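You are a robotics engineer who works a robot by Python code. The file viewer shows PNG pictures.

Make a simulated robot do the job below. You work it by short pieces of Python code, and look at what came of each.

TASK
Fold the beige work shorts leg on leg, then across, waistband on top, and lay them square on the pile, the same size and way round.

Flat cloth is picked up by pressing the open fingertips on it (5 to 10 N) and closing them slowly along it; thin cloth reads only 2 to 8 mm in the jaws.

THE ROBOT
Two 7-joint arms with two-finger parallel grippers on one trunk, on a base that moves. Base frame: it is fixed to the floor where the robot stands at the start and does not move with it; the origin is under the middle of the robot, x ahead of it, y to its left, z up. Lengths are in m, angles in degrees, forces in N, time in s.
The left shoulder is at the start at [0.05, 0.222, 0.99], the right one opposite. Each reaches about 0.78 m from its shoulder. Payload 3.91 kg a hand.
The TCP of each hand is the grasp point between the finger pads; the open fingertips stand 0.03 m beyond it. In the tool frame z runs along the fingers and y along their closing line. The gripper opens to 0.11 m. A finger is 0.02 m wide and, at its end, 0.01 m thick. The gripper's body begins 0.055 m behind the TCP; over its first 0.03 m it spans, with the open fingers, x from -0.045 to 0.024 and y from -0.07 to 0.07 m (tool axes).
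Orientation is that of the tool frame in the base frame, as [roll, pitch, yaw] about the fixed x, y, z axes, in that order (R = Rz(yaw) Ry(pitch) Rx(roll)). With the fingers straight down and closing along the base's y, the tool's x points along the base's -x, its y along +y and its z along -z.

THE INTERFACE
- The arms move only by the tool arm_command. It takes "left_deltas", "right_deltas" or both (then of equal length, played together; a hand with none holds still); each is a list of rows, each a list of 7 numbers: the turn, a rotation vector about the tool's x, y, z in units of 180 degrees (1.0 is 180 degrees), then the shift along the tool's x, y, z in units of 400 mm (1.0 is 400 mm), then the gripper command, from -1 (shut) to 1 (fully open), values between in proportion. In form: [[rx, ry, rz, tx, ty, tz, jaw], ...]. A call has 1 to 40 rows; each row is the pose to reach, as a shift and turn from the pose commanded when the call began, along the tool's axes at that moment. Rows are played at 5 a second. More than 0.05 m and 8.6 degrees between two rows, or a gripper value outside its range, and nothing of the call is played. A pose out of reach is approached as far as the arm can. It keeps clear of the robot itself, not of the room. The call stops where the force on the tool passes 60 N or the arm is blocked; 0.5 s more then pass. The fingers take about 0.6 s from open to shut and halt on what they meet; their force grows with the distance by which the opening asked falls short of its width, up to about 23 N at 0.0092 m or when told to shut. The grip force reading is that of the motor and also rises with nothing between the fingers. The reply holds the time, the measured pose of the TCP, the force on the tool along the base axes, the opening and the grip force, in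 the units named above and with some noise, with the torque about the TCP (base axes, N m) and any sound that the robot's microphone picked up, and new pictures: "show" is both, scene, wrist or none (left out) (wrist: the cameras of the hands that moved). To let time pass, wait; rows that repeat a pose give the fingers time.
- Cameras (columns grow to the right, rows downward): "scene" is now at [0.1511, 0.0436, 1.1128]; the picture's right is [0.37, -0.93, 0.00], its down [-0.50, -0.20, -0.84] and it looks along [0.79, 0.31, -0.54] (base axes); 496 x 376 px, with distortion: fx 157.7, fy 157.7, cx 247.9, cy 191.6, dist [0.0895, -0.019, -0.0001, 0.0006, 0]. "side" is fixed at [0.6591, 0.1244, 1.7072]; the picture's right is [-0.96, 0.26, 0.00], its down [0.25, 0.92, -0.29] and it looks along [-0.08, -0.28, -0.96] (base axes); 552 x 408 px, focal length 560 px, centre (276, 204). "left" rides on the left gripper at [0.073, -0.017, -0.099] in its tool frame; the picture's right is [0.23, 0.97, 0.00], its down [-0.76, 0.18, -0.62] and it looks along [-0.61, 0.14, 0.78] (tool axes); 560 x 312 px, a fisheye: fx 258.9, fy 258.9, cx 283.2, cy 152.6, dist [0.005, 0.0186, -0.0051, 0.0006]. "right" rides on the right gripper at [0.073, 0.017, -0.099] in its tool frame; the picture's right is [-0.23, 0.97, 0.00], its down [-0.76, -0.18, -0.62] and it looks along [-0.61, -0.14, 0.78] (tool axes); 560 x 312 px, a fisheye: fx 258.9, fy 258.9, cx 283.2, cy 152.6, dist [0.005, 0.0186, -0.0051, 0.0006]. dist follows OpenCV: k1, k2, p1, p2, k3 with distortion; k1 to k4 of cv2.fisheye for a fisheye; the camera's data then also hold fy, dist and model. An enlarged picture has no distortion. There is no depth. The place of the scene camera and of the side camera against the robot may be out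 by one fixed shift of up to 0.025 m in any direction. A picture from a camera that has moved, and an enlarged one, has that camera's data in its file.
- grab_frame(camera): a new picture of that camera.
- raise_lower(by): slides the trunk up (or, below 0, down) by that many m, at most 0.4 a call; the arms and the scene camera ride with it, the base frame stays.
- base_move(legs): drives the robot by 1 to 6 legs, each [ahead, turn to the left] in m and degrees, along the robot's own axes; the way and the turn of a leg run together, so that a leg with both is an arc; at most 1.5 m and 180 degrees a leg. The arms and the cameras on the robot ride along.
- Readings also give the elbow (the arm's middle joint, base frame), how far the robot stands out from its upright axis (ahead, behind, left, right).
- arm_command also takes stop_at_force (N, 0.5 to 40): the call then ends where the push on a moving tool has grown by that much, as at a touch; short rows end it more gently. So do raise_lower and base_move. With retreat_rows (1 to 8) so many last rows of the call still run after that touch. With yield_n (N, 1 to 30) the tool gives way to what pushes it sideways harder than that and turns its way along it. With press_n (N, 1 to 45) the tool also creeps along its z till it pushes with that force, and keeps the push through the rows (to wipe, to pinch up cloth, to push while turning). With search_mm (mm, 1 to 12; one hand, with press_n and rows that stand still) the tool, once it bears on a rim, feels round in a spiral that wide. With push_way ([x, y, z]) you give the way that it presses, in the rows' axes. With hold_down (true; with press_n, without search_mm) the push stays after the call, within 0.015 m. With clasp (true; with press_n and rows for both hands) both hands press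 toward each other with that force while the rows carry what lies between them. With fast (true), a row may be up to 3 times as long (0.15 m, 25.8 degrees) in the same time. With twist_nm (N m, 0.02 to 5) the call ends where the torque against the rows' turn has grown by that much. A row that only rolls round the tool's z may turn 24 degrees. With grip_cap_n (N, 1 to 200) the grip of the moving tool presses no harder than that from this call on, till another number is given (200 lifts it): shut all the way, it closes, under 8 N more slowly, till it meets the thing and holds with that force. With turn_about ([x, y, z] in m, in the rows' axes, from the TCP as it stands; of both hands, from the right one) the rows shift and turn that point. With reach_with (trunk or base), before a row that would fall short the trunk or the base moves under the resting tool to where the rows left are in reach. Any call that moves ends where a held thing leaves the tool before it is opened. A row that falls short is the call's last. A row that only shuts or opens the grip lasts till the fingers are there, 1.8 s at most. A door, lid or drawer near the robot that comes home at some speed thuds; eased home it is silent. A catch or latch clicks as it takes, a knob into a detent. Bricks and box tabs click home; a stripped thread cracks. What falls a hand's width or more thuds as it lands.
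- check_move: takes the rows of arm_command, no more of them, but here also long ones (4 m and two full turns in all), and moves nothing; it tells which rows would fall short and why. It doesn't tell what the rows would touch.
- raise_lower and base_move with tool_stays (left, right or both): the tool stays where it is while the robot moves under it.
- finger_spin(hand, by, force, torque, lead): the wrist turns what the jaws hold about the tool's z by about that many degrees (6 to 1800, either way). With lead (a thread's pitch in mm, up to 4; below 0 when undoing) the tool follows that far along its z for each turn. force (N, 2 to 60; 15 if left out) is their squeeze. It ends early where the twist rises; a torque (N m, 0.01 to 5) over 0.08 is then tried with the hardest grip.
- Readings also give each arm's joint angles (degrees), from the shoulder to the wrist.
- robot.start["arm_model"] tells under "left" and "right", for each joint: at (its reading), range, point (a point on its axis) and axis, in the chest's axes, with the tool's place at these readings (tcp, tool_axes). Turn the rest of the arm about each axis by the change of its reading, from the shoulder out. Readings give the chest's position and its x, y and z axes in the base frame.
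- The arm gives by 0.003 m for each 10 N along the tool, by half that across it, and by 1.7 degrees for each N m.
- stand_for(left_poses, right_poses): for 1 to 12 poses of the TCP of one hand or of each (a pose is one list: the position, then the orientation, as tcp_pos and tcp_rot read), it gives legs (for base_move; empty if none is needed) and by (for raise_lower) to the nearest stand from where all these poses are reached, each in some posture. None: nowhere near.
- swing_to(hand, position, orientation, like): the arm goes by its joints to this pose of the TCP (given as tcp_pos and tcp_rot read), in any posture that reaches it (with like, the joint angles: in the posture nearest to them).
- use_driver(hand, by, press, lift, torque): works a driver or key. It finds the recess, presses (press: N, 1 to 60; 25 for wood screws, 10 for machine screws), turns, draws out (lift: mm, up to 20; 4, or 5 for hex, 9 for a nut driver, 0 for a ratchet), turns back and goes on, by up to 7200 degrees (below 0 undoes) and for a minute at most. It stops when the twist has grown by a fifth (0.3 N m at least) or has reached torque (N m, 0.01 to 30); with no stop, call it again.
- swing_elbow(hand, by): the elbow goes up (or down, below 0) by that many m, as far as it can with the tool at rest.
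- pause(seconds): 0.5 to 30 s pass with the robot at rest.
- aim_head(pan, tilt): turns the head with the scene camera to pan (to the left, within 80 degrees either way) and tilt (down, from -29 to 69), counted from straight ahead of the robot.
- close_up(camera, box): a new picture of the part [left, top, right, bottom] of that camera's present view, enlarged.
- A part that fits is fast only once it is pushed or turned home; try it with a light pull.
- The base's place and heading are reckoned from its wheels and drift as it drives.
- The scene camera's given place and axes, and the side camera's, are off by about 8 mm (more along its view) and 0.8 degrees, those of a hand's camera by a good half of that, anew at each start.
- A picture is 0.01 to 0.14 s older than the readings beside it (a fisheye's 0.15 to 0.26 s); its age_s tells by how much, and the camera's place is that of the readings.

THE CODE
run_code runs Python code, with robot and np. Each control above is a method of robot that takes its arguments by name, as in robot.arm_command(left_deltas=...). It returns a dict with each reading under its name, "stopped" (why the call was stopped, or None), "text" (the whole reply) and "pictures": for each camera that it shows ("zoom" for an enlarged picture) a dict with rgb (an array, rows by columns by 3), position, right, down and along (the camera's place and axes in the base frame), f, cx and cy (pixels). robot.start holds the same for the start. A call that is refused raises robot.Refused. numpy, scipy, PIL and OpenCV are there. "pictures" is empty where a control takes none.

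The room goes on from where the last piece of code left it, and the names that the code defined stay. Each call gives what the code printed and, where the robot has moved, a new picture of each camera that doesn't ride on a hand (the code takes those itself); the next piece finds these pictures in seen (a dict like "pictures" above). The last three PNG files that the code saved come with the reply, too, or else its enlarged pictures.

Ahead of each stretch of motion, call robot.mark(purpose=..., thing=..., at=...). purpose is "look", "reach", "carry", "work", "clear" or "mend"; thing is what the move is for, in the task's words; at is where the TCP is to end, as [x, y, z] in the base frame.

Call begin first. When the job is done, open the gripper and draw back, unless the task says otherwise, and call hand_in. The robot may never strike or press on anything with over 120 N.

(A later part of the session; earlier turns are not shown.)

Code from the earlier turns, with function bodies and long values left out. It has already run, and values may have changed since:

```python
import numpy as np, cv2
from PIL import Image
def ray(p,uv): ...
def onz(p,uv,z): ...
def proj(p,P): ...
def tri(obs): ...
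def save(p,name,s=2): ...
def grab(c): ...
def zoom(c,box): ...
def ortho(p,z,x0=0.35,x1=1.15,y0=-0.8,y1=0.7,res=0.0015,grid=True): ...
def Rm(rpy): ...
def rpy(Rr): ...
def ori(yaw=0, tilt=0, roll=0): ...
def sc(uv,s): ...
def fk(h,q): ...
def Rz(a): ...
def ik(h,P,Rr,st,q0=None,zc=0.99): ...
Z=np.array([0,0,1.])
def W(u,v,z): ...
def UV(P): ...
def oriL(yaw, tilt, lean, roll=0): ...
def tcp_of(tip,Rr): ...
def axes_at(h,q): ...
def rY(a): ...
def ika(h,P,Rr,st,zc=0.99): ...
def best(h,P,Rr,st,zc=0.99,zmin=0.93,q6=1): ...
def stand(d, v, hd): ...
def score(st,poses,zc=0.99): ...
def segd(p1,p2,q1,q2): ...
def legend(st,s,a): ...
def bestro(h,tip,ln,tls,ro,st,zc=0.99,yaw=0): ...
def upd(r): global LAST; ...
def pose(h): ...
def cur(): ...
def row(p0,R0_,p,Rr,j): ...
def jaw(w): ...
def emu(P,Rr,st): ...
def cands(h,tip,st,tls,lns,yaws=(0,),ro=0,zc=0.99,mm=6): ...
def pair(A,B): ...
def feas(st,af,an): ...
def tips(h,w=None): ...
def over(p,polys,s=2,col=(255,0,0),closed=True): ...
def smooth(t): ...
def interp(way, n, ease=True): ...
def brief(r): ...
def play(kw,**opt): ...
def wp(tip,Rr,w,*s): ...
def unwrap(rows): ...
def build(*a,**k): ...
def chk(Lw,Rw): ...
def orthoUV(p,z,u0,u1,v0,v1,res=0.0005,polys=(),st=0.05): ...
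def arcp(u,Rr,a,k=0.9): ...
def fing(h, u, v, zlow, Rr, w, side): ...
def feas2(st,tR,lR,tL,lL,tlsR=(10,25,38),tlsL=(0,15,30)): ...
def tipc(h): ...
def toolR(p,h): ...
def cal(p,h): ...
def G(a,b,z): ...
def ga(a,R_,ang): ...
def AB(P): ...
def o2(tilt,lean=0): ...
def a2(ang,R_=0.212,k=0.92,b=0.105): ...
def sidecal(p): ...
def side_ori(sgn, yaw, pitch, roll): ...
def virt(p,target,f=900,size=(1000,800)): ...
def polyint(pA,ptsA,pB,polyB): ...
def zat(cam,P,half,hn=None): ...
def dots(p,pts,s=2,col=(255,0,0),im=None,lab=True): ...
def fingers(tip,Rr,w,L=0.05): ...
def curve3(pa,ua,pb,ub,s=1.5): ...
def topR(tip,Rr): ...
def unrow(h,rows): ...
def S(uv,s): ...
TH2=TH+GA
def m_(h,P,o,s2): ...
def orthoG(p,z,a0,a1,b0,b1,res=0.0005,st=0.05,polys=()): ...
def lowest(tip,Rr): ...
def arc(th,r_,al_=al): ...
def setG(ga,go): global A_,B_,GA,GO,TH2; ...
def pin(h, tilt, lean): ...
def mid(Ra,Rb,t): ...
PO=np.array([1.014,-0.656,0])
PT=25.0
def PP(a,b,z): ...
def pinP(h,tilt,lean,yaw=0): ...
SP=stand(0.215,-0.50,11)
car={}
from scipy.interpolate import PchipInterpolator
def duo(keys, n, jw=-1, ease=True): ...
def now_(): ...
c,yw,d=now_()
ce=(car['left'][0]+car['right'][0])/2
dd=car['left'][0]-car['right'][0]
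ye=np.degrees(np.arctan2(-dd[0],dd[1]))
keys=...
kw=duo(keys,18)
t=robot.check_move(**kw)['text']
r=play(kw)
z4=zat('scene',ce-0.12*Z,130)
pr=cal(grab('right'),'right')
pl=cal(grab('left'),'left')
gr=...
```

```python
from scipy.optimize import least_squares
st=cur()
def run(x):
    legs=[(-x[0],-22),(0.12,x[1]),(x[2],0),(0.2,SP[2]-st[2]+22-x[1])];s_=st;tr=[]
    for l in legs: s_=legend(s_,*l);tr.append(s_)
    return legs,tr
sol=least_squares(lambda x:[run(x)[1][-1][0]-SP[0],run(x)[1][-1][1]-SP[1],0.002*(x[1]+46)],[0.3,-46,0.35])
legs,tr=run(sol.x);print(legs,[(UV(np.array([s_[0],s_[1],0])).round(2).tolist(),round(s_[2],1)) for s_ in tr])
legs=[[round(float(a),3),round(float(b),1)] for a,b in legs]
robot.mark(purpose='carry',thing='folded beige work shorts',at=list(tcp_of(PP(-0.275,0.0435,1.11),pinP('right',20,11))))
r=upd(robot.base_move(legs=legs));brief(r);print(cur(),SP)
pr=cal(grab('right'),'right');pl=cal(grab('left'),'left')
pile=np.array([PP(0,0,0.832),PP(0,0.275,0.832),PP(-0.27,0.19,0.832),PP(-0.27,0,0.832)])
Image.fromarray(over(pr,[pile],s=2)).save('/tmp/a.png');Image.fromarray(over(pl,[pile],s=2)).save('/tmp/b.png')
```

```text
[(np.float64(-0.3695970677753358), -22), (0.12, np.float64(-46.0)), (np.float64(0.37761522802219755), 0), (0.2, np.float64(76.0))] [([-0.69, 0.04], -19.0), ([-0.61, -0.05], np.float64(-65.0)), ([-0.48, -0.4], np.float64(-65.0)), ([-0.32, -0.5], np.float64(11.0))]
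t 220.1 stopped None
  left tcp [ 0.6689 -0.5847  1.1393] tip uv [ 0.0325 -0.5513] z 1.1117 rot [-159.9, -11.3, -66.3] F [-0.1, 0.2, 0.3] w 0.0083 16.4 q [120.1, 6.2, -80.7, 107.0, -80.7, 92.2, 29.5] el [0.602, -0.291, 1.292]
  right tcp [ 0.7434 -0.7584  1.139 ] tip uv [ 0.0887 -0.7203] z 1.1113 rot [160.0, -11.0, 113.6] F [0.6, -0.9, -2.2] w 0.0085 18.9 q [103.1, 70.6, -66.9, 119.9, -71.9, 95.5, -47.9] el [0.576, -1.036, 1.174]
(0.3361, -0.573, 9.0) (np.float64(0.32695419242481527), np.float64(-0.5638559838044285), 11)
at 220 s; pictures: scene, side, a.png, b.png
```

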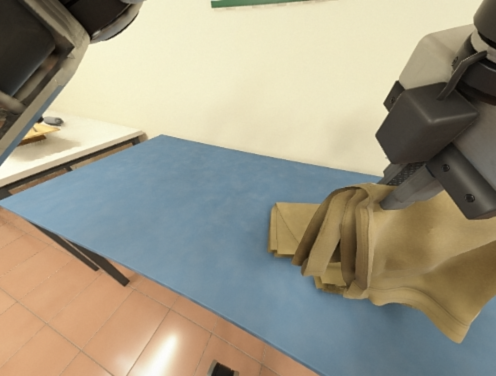

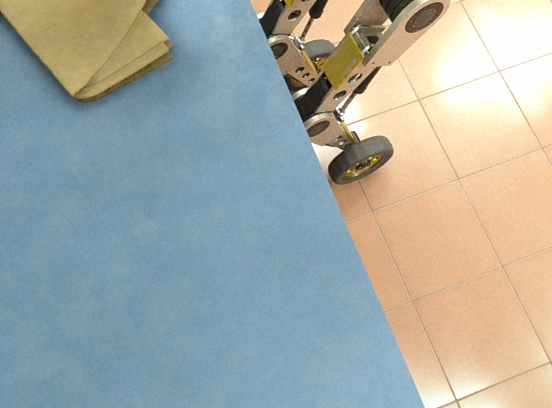

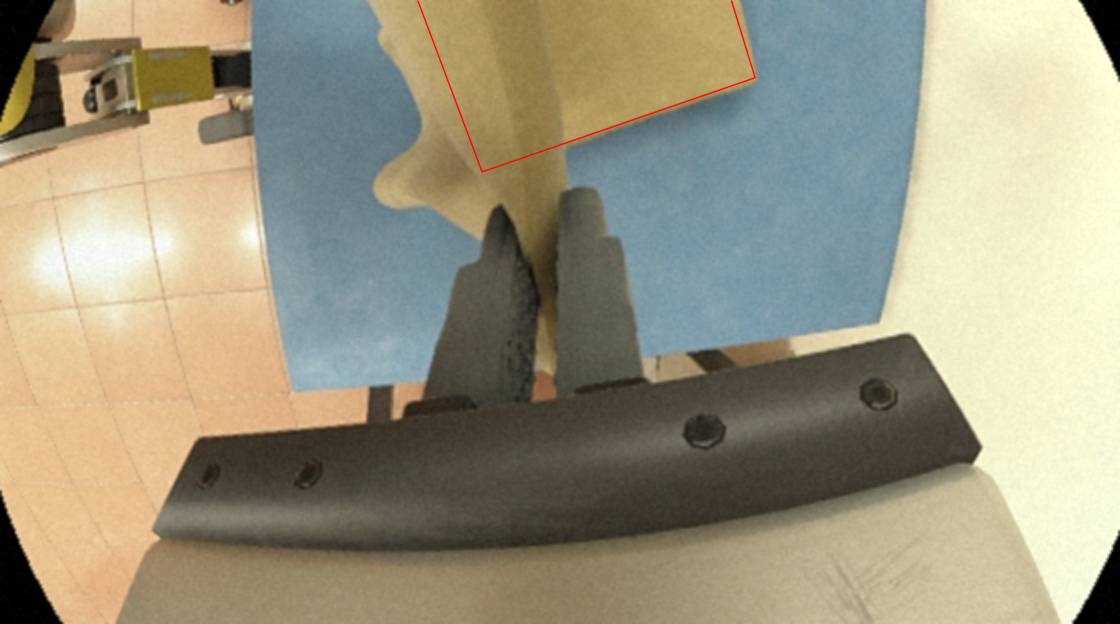

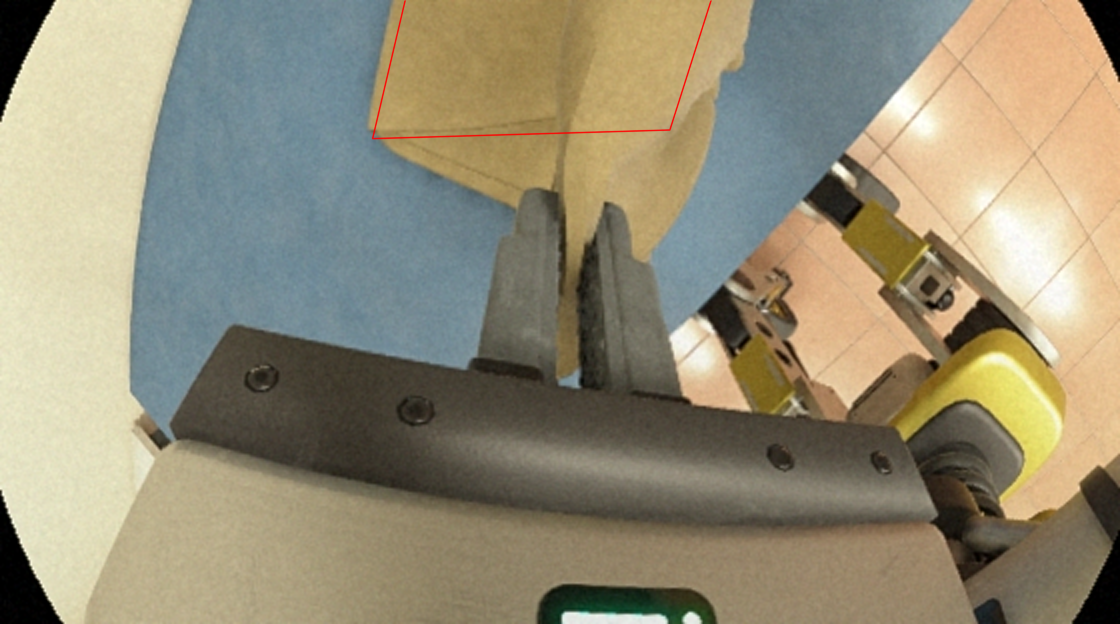

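```python
hl=cal(zoom('left',[130,0,420,200]),'left');hr=cal(zoom('right',[150,0,440,200]),'right')
zc=zoom('scene',[255,160,496,360])
Image.fromarray(over(hl,[pile],s=1.8)).save('/tmp/a.png');Image.fromarray(over(hr,[pile],s=1.8)).save('/tmp/b.png');Image.fromarray(over(zc,[pile],s=2)).save('/tmp/c.png')
```

```text
at 222 s; pictures: a.png, b.png, c.png
```

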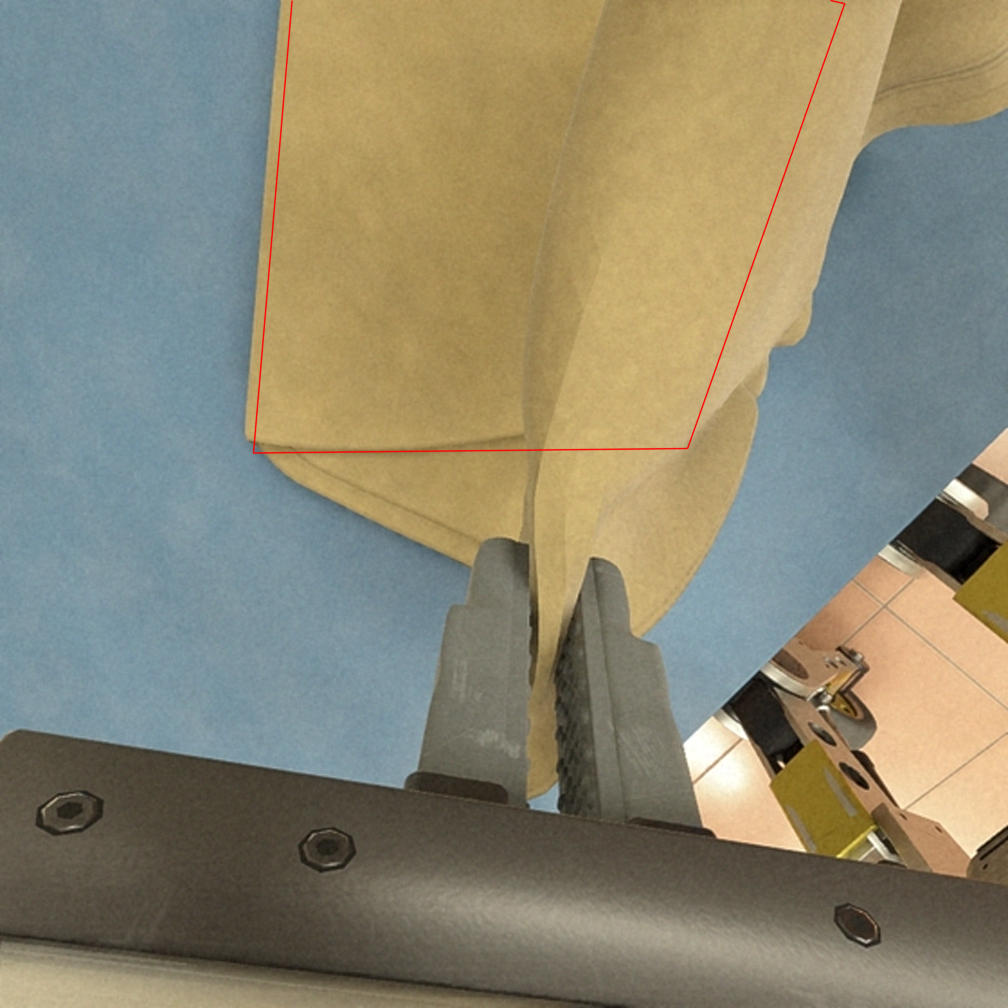

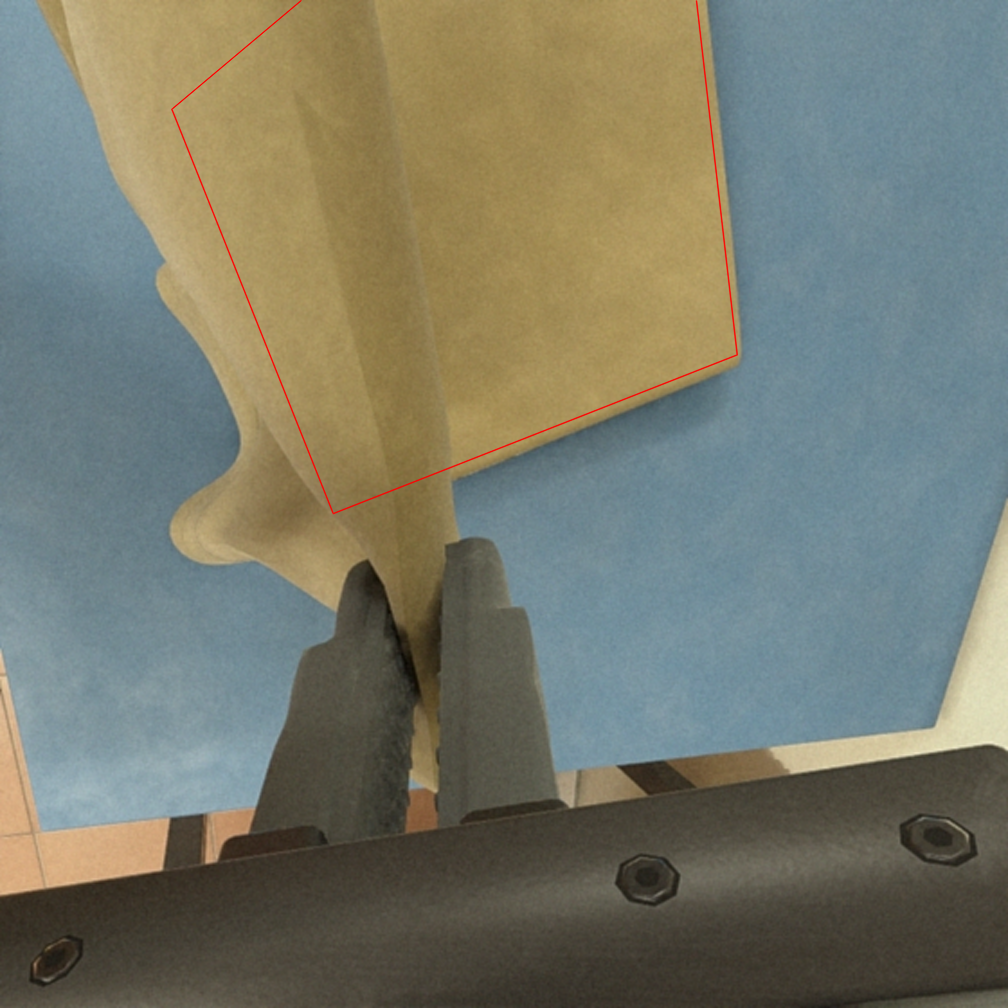

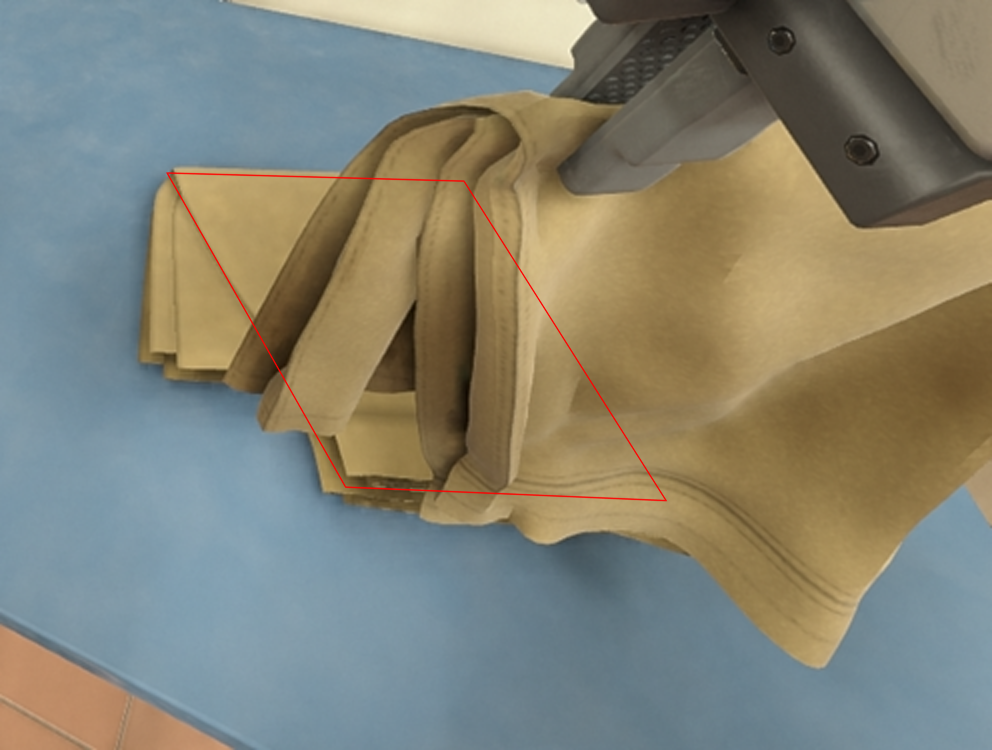

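```python
def PB(X):
    X=np.array(X,float)-PO;c_,s_=np.cos(np.radians(PT)),np.sin(np.radians(PT));return np.stack([X[...,0]*c_+X[...,1]*s_,-X[...,0]*s_+X[...,1]*c_,X[...,2]],-1)
X,e=tri([(hl,S((249,438),1.8)),(zc,S((172,168),2))]);print('fold-left top',PB(X).round(4),e)
for z in(0.826,0.834):
    print(z,'L fold',PB(onz(hl,S([(280,0),(262,230),(246,432)],1.8),z)).round(3)[:,:2].tolist(),'R fold',PB(onz(hr,S([(706,0),(724,180),(740,355)],1.8),z)).round(3)[:,:2].tolist())
    print('   crease',PB(onz(hr,S([(730,368),(600,422),(460,478)],1.8),z)).round(3)[:,:2].tolist(),'wb-left scene',PB(onz(zc,S([(348,475),(430,480)],2),z)).round(3)[:,:2].tolist())
for nm,ob in (('wb centre',[(hr,S((172,535),1.8)),(zc,S((822,667),2))]),('wb outer corner',[(hl,S((775,347),1.8)),(zc,S((478,522),2))]),('wb inner corner',[(hl,S((757,395),1.8)),(zc,S((422,517),2))]),('bump',[(hl,S((808,340),1.8)),(zc,S((543,543),2))])):
    X,e=tri(ob);print(nm,PB(X).round(3),e)
for h in('left','right'): print(h,PB(unrow(h,[[0]*7])[0][0]).round(4))
```

```text
fold-left top [0.0074 0.2683 0.8293] [0.0014, 0.0014]
0.826 L fold [[0.011, 0.043], [0.011, 0.149], [0.011, 0.265]] R fold [[0.01, 0.171], [0.009, 0.091], [0.007, -0.002]]
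   crease [[-0.002, -0.007], [-0.095, -0.009], [-0.191, -0.009]] wb-left scene [[-0.261, 0.184], [-0.262, 0.134]]
0.834 L fold [[0.005, 0.046], [0.005, 0.149], [0.005, 0.263]] R fold [[0.004, 0.169], [0.003, 0.091], [0.001, -0.001]]
   crease [[-0.007, -0.006], [-0.099, -0.007], [-0.193, -0.008]] wb-left scene [[-0.264, 0.187], [-0.265, 0.138]]
wb centre [-0.353  0.025  0.885] [0.0041, 0.0041]
wb outer corner [-0.296  0.133  0.859] [0.0001, 0.0001]
wb inner corner [-0.293  0.157  0.849] [0.0029, 0.0029]
bump [-0.312  0.128  0.893] [0.004, 0.004]
left [-0.2725  0.2047  1.1117]
right [-0.2781  0.0267  1.1113]
at 222 s; pictures: none, as the robot has not moved
```

```python
PO=PP(0.008,-0.008,0)
c,yw,d=now_();print(PB(c),yw,d)
bc=0.1335
def key(s,a,z,tilt,d=0.180,b=bc,lean=11): 
    P=PP(a,b,z);return (s,P[0],P[1],P[2],PT,tilt,d,lean)
seg1=[(0,*c,yw,20,d,11),key(1,-0.26,1.085,18),key(2,-0.232,1.043,15),key(3,-0.203,1.007,12),key(4,-0.165,0.982,9)]
kw1=duo(seg1,10);print(robot.check_move(**kw1)['text'])
for te in(5,0,-5):
    kw=duo(seg1+[key(5.5,-0.09,0.925,te+3),key(7.5,-0.028,0.85,te)],20);print(te,robot.check_move(**kw)['text'][:300])
    print([ (int(b[0]),b[1]) for b in [best(h,tcp_of(PP(-0.028,bb,0.85),pinP(h,te,11)),pinP(h,te,11),cur(),zc=1.14) for h,bb in(('left',bc+0.09),('right',bc-0.09))]])
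```

```text
[-0.28329314  0.12369691  1.11150024] 23.17204812398747 0.1781221052327439
every row is in reach
5 every row is in reach
[(32, array([ 83.,   9., -93.,  58., -94.,  71., -25.])), (16, array([  91.,   10., -127.,   30.,  -45.,   69.,  -95.]))]
0 right hand would fall short: row 20 (row 20: the arm is stretched; short by 0.008 m and 0.0 degrees; the last pose is in reach with the trunk moved by -0.05 m; with reach_with the robot looks for a place from which the rows are in reach)
[(29, array([ 83.,   7., -92.,  50., -88.,  74., -32.])), (-99, None)]
-5 right hand would fall short: row 18, 19, 20 (row 18: the arm is stretched; short by 0.011 m and 0.0 degrees; no clear posture reaches the last pose from here; it does with the base 0.1 m ahead and 0.0 to the left; it does with the tool turned by [12.0, -27.0, -6.0] degrees about the base axes; with 
[(25, array([ 83.,   3., -92.,  40., -82.,  77., -39.])), (-99, None)]
at 222 s; pictures: scene, side
```

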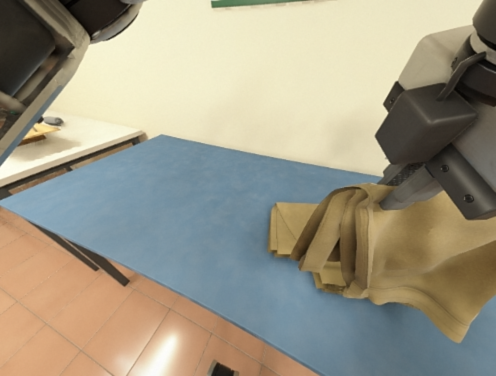

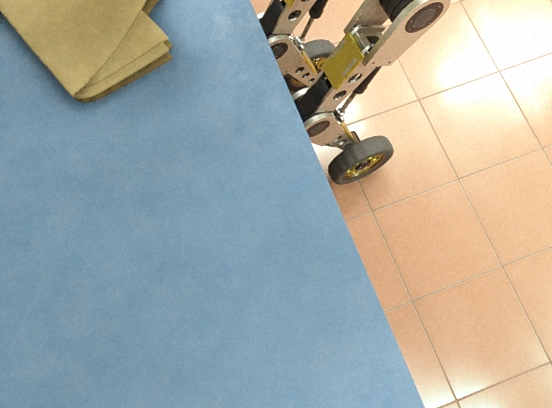

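```python
robot.mark(purpose='carry',thing='folded beige work shorts, onto the pile',at=list(tcp_of(PP(-0.028,bc-0.09,0.85),pinP('right',5,11))))
r=play(kw1)
pile=np.array([PP(0,0,0.829),PP(0,0.276,0.829),PP(-0.27,0.193,0.829),PP(-0.27,0,0.829)])
zc=zoom('scene',[240,140,496,350]);Image.fromarray(over(zc,[pile],s=2)).save('/tmp/a.png')
pr=cal(grab('right'),'right');pl=cal(grab('left'),'left')
Image.fromarray(np.vstack([over(pr,[pile],s=1.7),over(pl,[pile],s=1.7)])).save('/tmp/b.png')
```

```text
t 224.4 stopped None
  left tcp [ 0.774  -0.5233  1.0107] tip uv [ 0.1373 -0.5006] z 0.9816 rot [-170.9, -10.9, -64.8] F [-1.8, -0.6, -0.7] w 0.0083 15.9 q [100.8, 16.0, -92.1, 97.4, -90.2, 80.1, 9.0] el [0.624, -0.236, 1.193]
  right tcp [ 0.8544 -0.6969  1.0106] tip uv [ 0.199  -0.6699] z 0.9815 rot [170.9, -10.8, 115.0] F [0.5, -0.7, -0.1] w 0.0084 18.9 q [88.5, 49.4, -77.6, 94.9, -85.3, 88.0, -59.1] el [0.662, -0.96, 1.139]
at 225 s; pictures: scene, side, a.png, b.png
```

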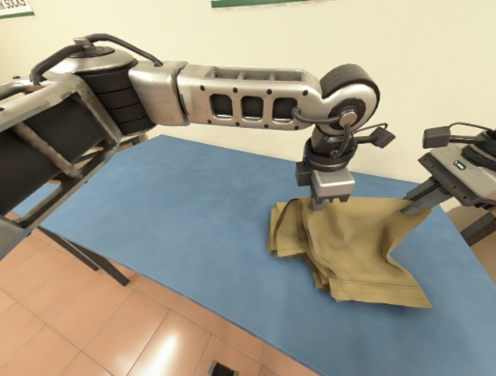

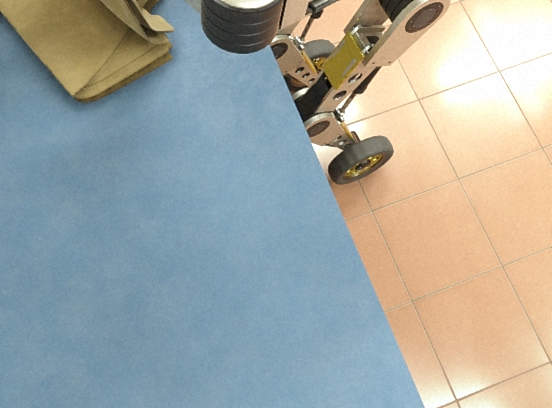

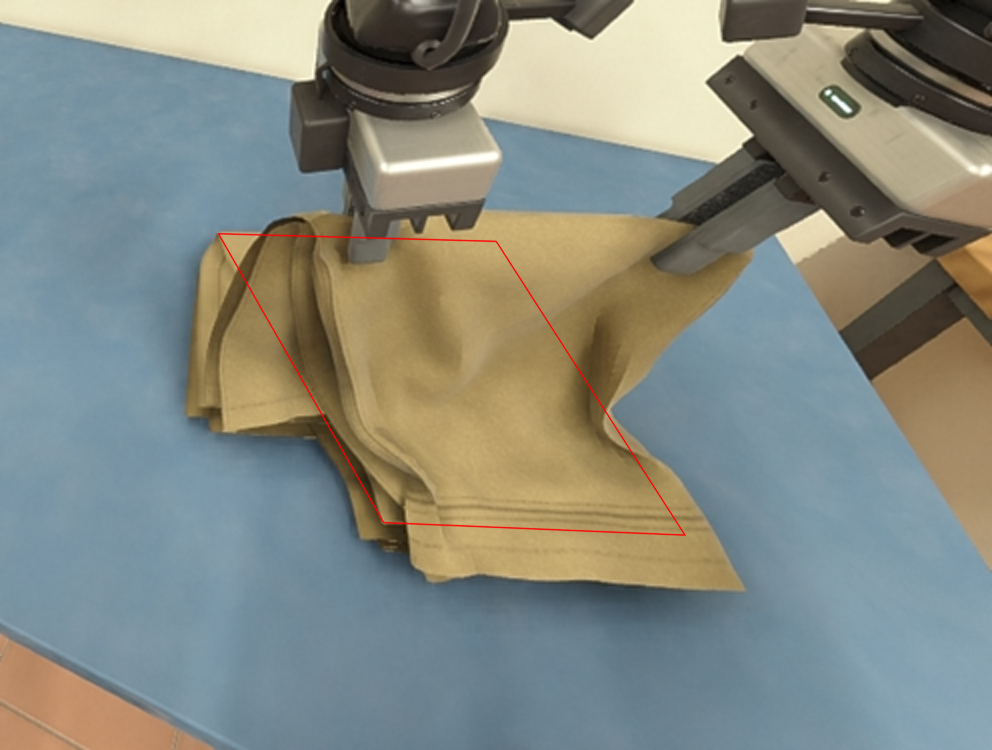

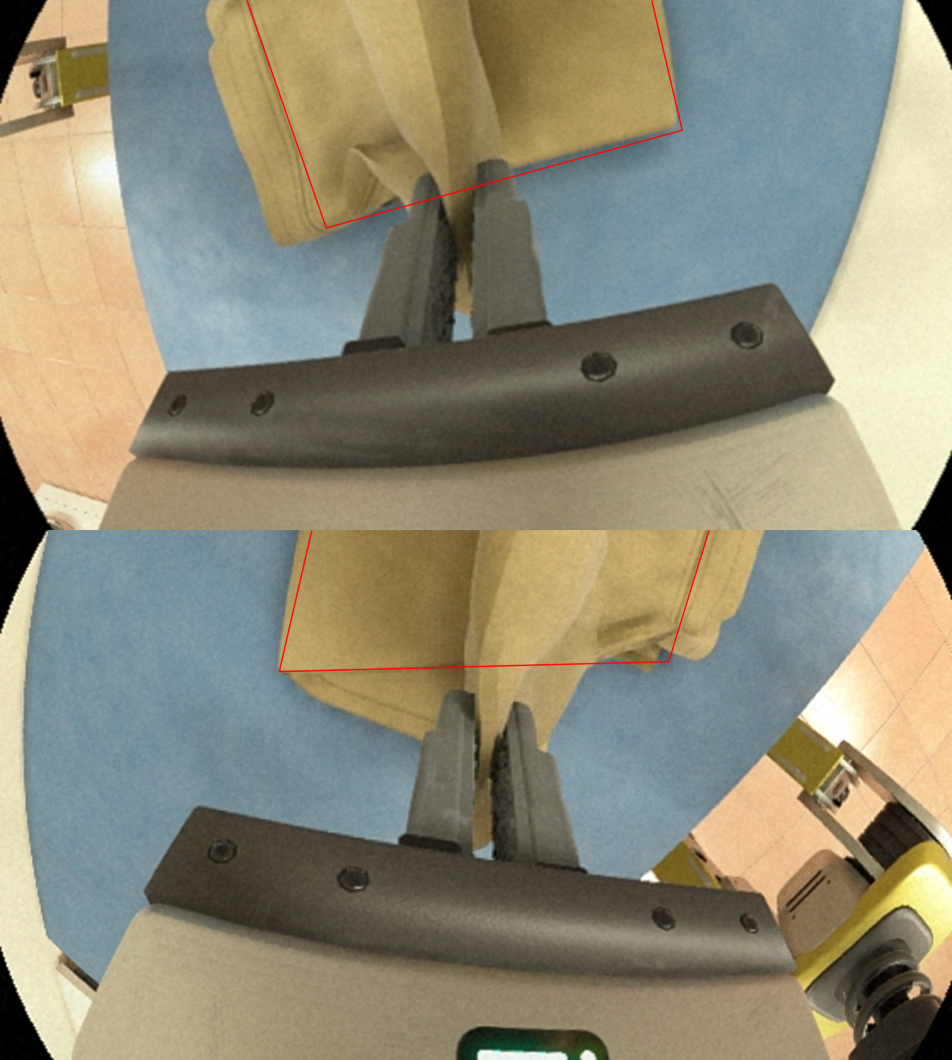

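```python
zc=zat('scene',PP(-0.24,0.2,0.85),45,40);save(zc,'/tmp/a.png',2)
zs=sidecal(zoom('side',[70,0,230,118]));save(zs,'/tmp/b.png',1.8)
zl=zat('left',PP(-0.27,0.18,0.84),50,50);save(zl,'/tmp/c.png',1.5)
```

```text
at 225 s; pictures: a.png, b.png, c.png
```

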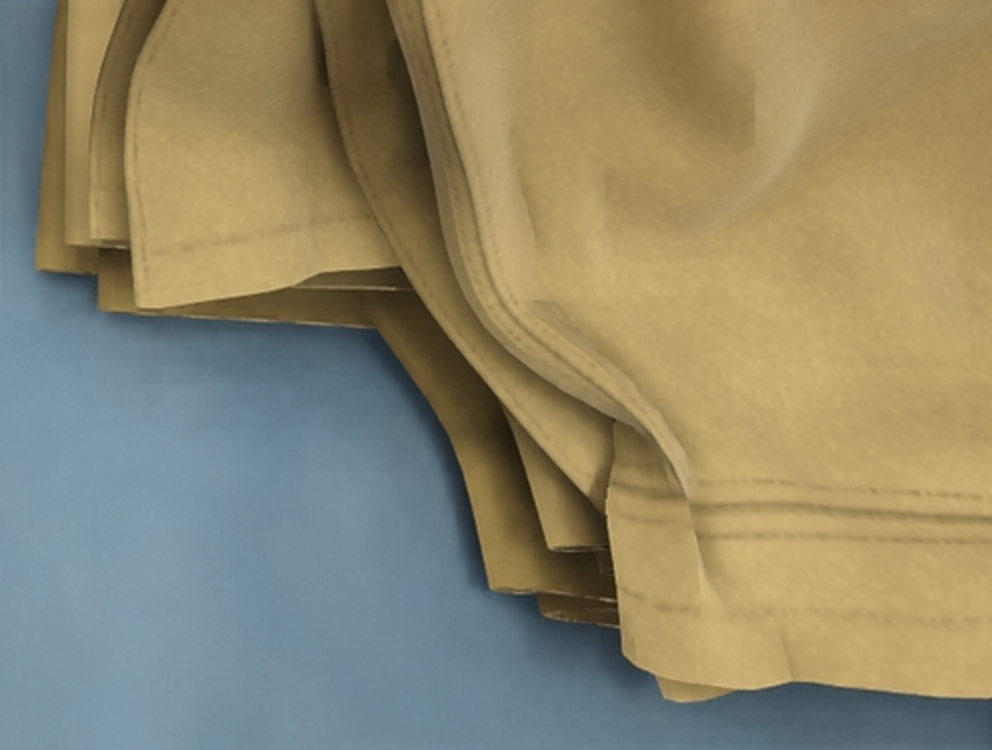

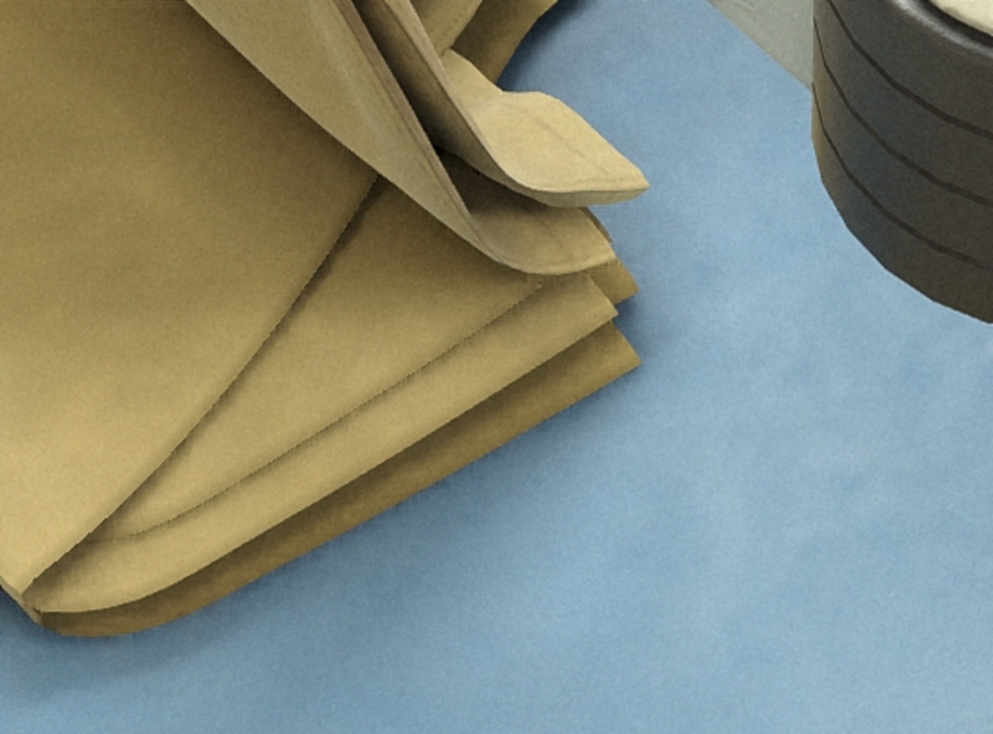

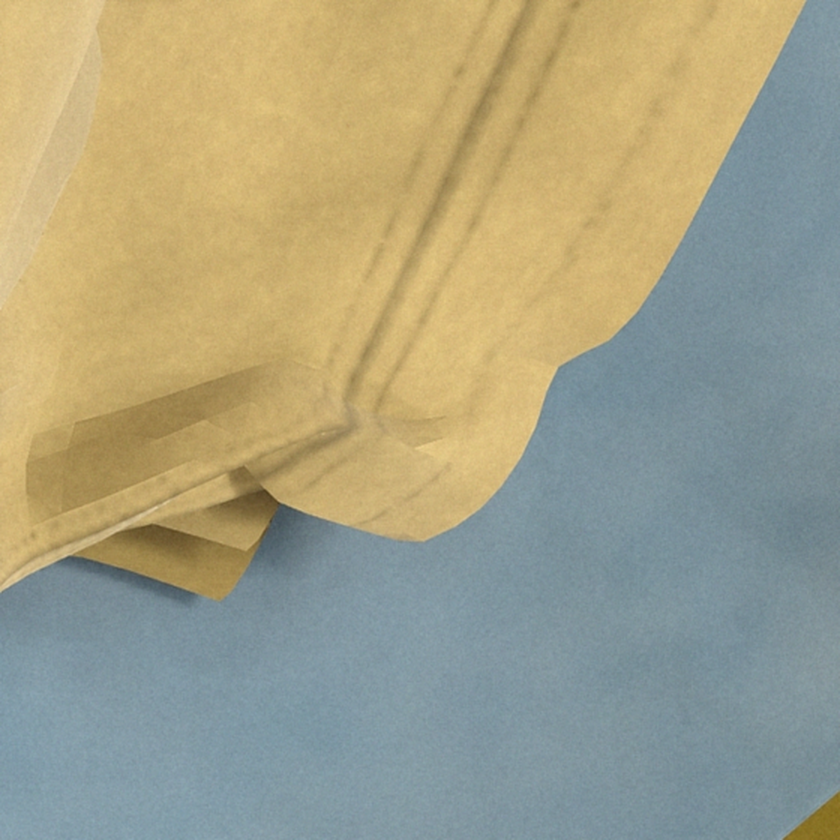

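```python
c,yw,d=now_()
seg2=[(0,*c,yw,9,d,11),key(1,-0.095,0.935,7,b=bc+0.001),key(2.2,-0.028,0.852,5,d=0.182,b=bc+0.002)]
kw=duo(seg2,11);t=robot.check_move(**kw)['text'];print(t);assert 'every row' in t
r=play(kw)
zc=zoom('scene',[240,140,496,350]);Image.fromarray(over(zc,[pile],s=2)).save('/tmp/a.png')
pr=cal(grab('right'),'right');pl=cal(grab('left'),'left')
Image.fromarray(np.vstack([over(pr,[pile],s=1.7),over(pl,[pile],s=1.7)])).save('/tmp/b.png')
zs=sidecal(zoom('side',[20,0,220,148]));save(zs,'/tmp/c.png',1.6)
```

```text
every row is in reach
t 228.0 stopped None
  left tcp [ 0.8984 -0.4638  0.8822] tip uv [ 0.2643 -0.4526] z 0.8529 rot [-174.9, -11.0, -65.1] F [-0.4, -1.5, 3.7] w 0.0083 16.3 q [84.3, 9.2, -95.7, 58.2, -91.3, 69.4, -24.4] el [0.638, -0.269, 1.111]
  right tcp [ 0.9793 -0.6375  0.8819] tip uv [ 0.3264 -0.6217] z 0.8526 rot [174.9, -10.9, 115.0] F [0.6, -0.6, 1.3] w 0.0085 19.1 q [80.4, 14.8, -82.6, 33.5, -88.4, 79.4, -88.3] el [0.716, -0.793, 1.096]
at 228 s; pictures: scene, side, a.png, b.png, c.png
```

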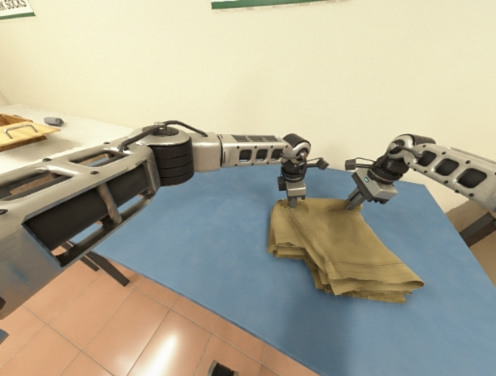

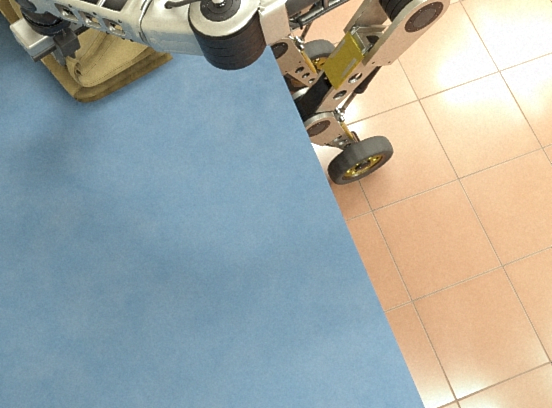

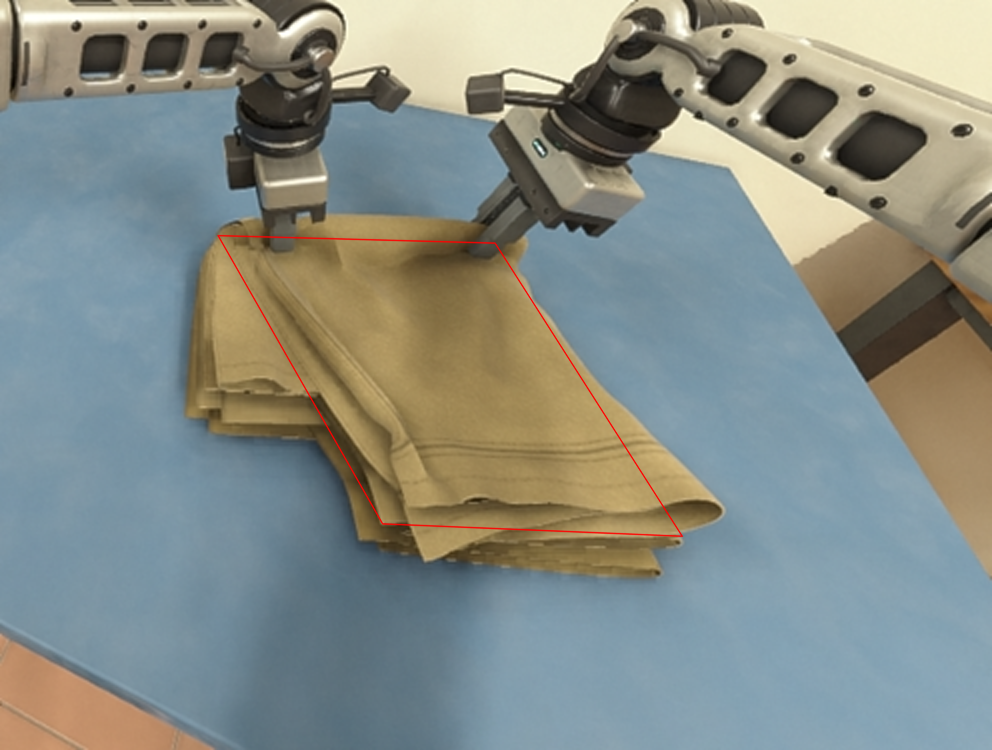

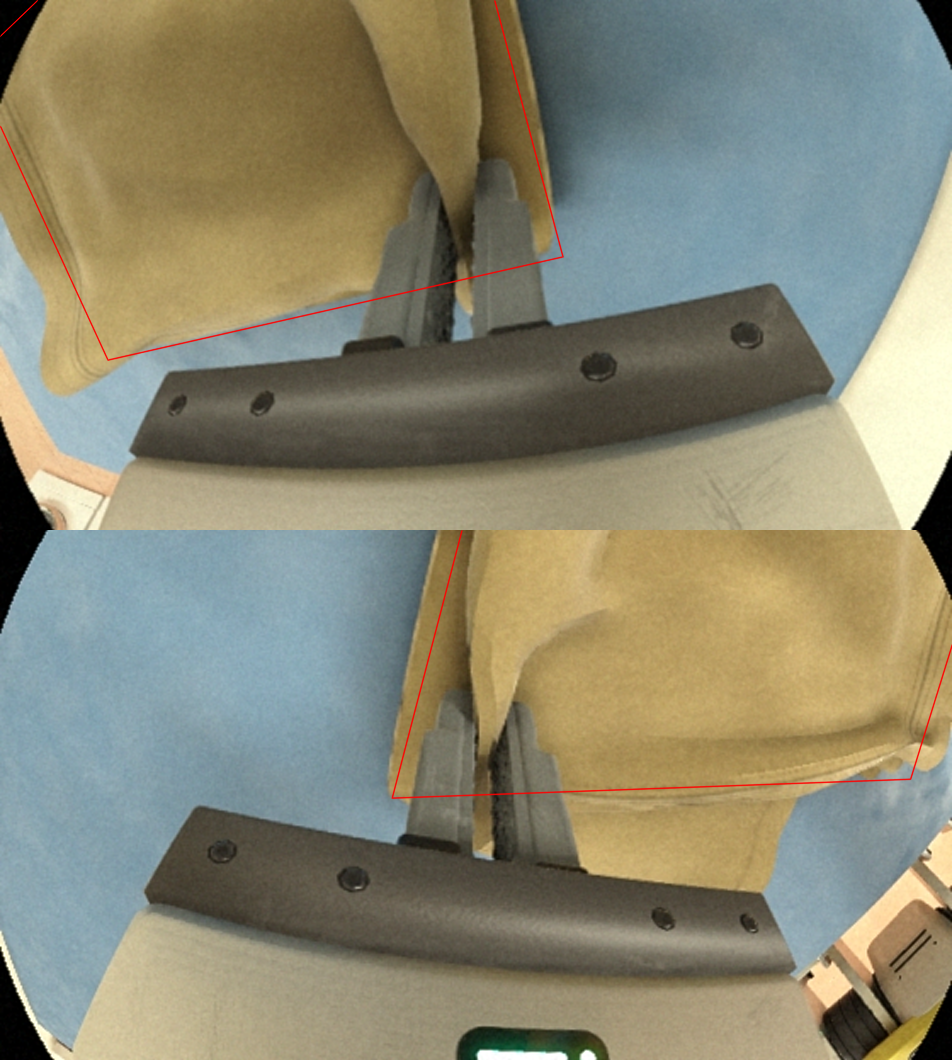

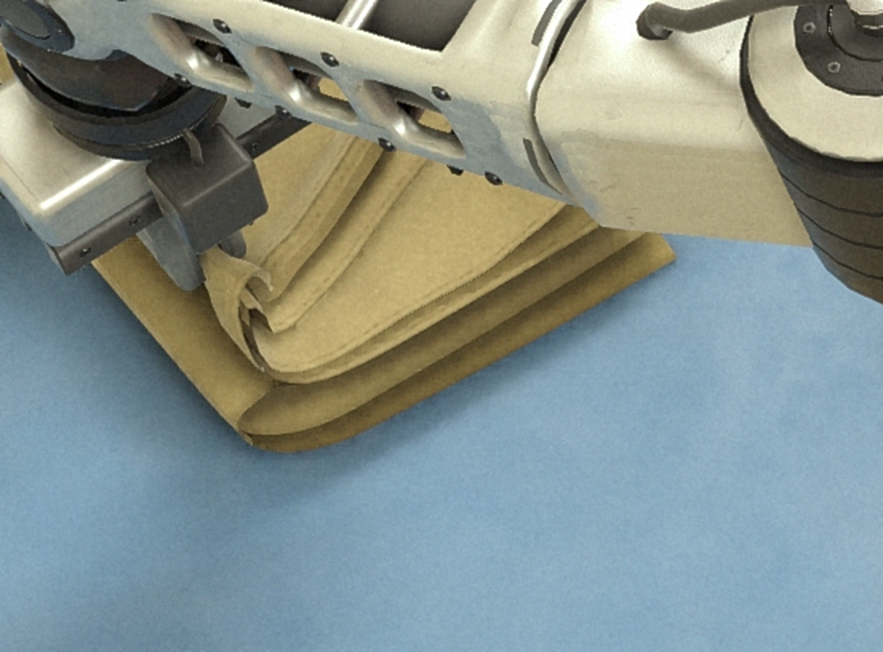

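```python
hl2=zat('left',PP(-0.03,0.25,0.84),90,90);hr2=zat('right',PP(-0.03,0.02,0.84),90,90)
save(hl2,'/tmp/a.png',1.6);save(hr2,'/tmp/b.png',1.6)
zc2=zat('scene',PP(-0.14,0.14,0.84),88,66);save(zc2,'/tmp/c.png',2.2)
```

```text
at 228 s; pictures: a.png, b.png, c.png
```

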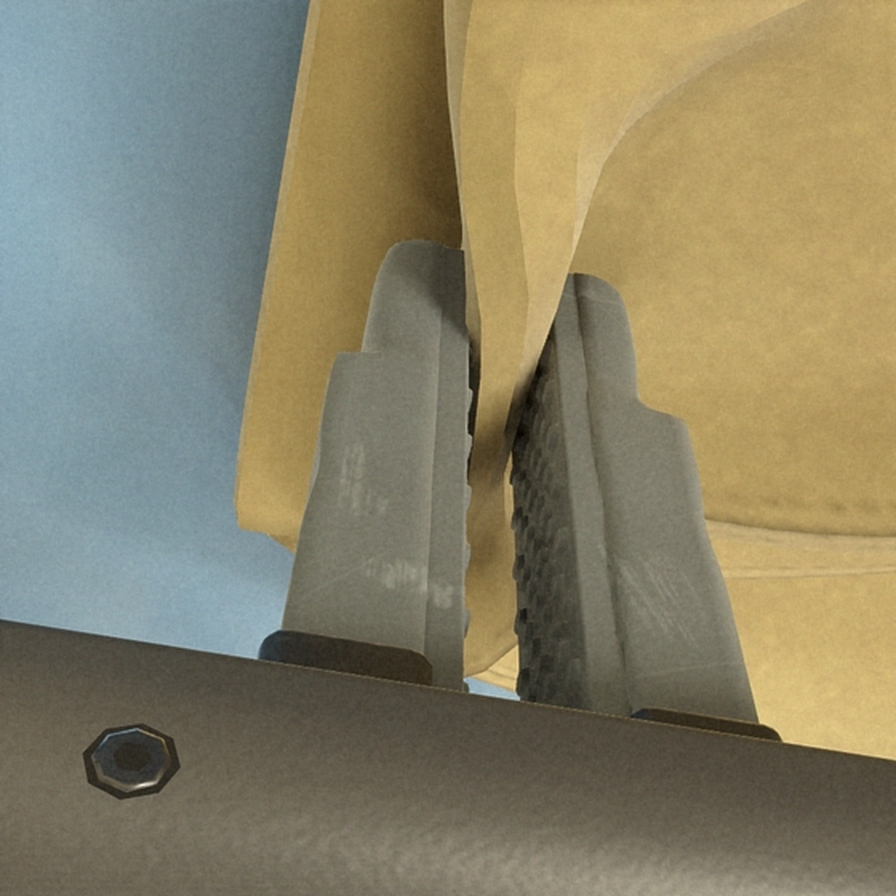

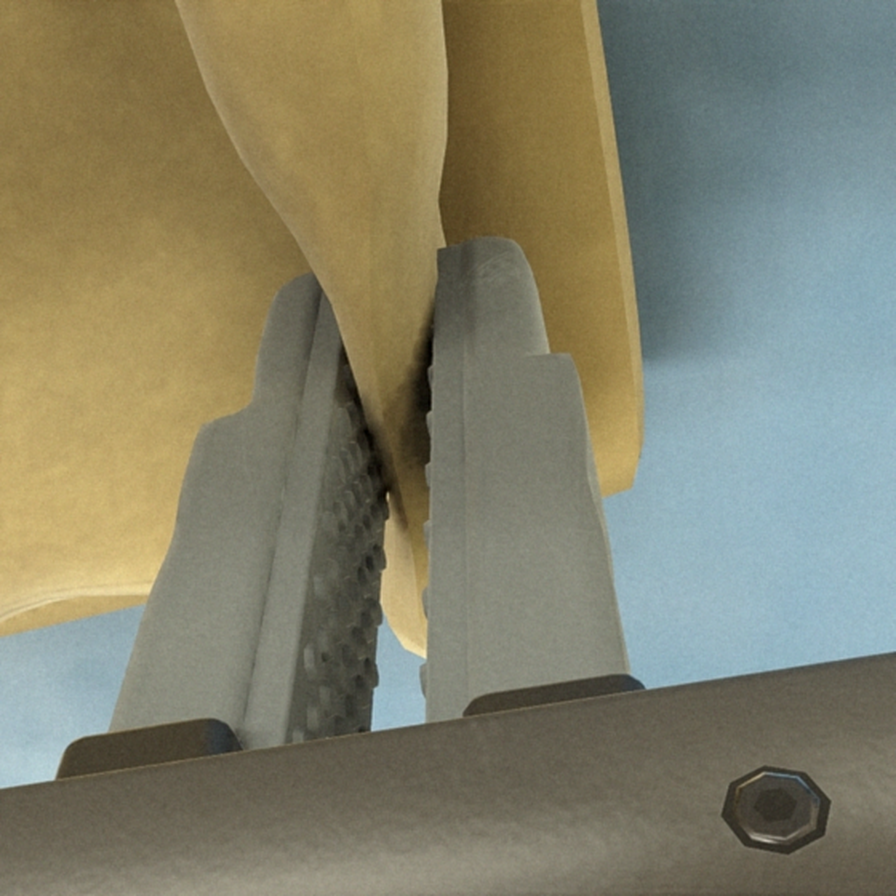

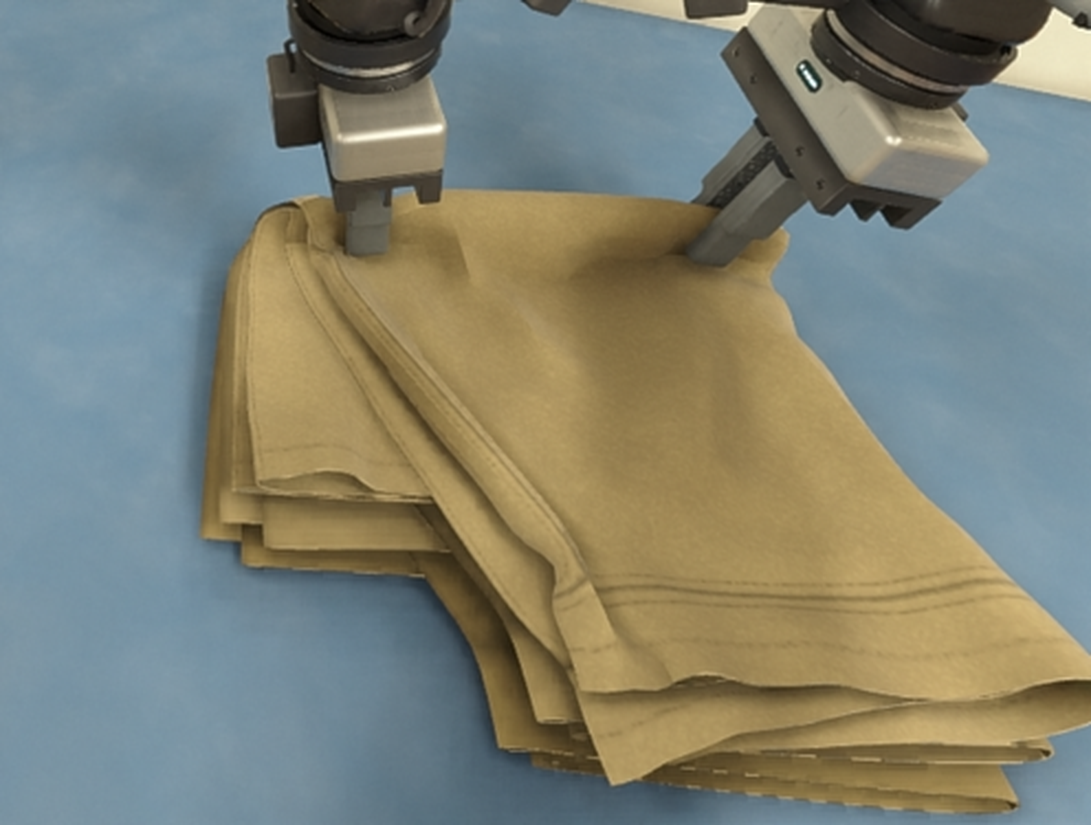

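```python
for nm,ob in(('fold-left',[(hl,S((249,438),1.8)),(hl2,S((240,528),1.6))]),('fold-right',[(hr,S((736,364),1.8)),(hr2,S((634,488),1.6))])):
    X,e=tri(ob);print(nm,PB(X).round(4),e)
for z in(0.83,0.838): print(z,'edge L',PB(onz(hl2,S([(310,0),(265,290),(236,500)],1.6),z)).round(3)[:,:2].tolist(),'edge R',PB(onz(hr2,S([(597,0),(632,280),(641,430)],1.6),z)).round(3)[:,:2].tolist())
print('pile crease',PB(onz(hr2,S([(0,636),(145,606)],1.6),0.835)).round(3).tolist(),'my crease',PB(onz(hr2,S([(0,610),(150,582)],1.6),0.846)).round(3).tolist())
for nm,uv,z in(('pile wb L',(538,722),0.835),('pile wb R',(1052,752),0.835),('outer wb L',(580,690),0.848),('inner wb L',(612,783),0.838),('wb mid',(880,695),0.85),('wb R top',(1091,680),0.855),('hem',(258,485),0.848),('hem low',(233,490),0.838),('pile hem',(222,522),0.83),('pile hem2',(265,548),0.83)):
    print(nm,PB(onz(zc2,S(uv,2.2),z)[0]).round(3))
for h in('left','right'): print(h,PB(unrow(h,[[0]*7])[0][0]).round(4))
```

```text
fold-left [0.001  0.2769 0.8257] [0.0005, 0.0005]
fold-right [-0.0041  0.0014  0.8248] [0.0001, 0.0001]
0.83 edge L [[0.003, 0.196], [0.003, 0.235], [0.002, 0.27]] edge R [[0.002, 0.073], [0.001, 0.036], [-0.002, 0.013]]
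0.838 edge L [[0.002, 0.195], [0.001, 0.233], [0.001, 0.266]] edge R [[0.001, 0.074], [-0.001, 0.039], [-0.003, 0.017]]
pile crease [[-0.104, 0.007, 0.835], [-0.081, 0.006, 0.835]] my crease [[-0.097, 0.017, 0.846], [-0.075, 0.016, 0.846]]
pile wb L [-0.273  0.196  0.835]
pile wb R [-0.276  0.008  0.835]
outer wb L [-0.266  0.182  0.848]
inner wb L [-0.294  0.177  0.838]
wb mid [-0.264  0.072  0.85 ]
wb R top [-0.258 -0.006  0.855]
hem [-0.184  0.295  0.848]
hem low [-0.181  0.305  0.838]
pile hem [-0.192  0.31   0.83 ]
pile hem2 [-0.204  0.292  0.83 ]
left [-0.0289  0.2253  0.8529]
right [-0.029   0.0451  0.8526]
at 228 s; pictures: none, as the robot has not moved
```

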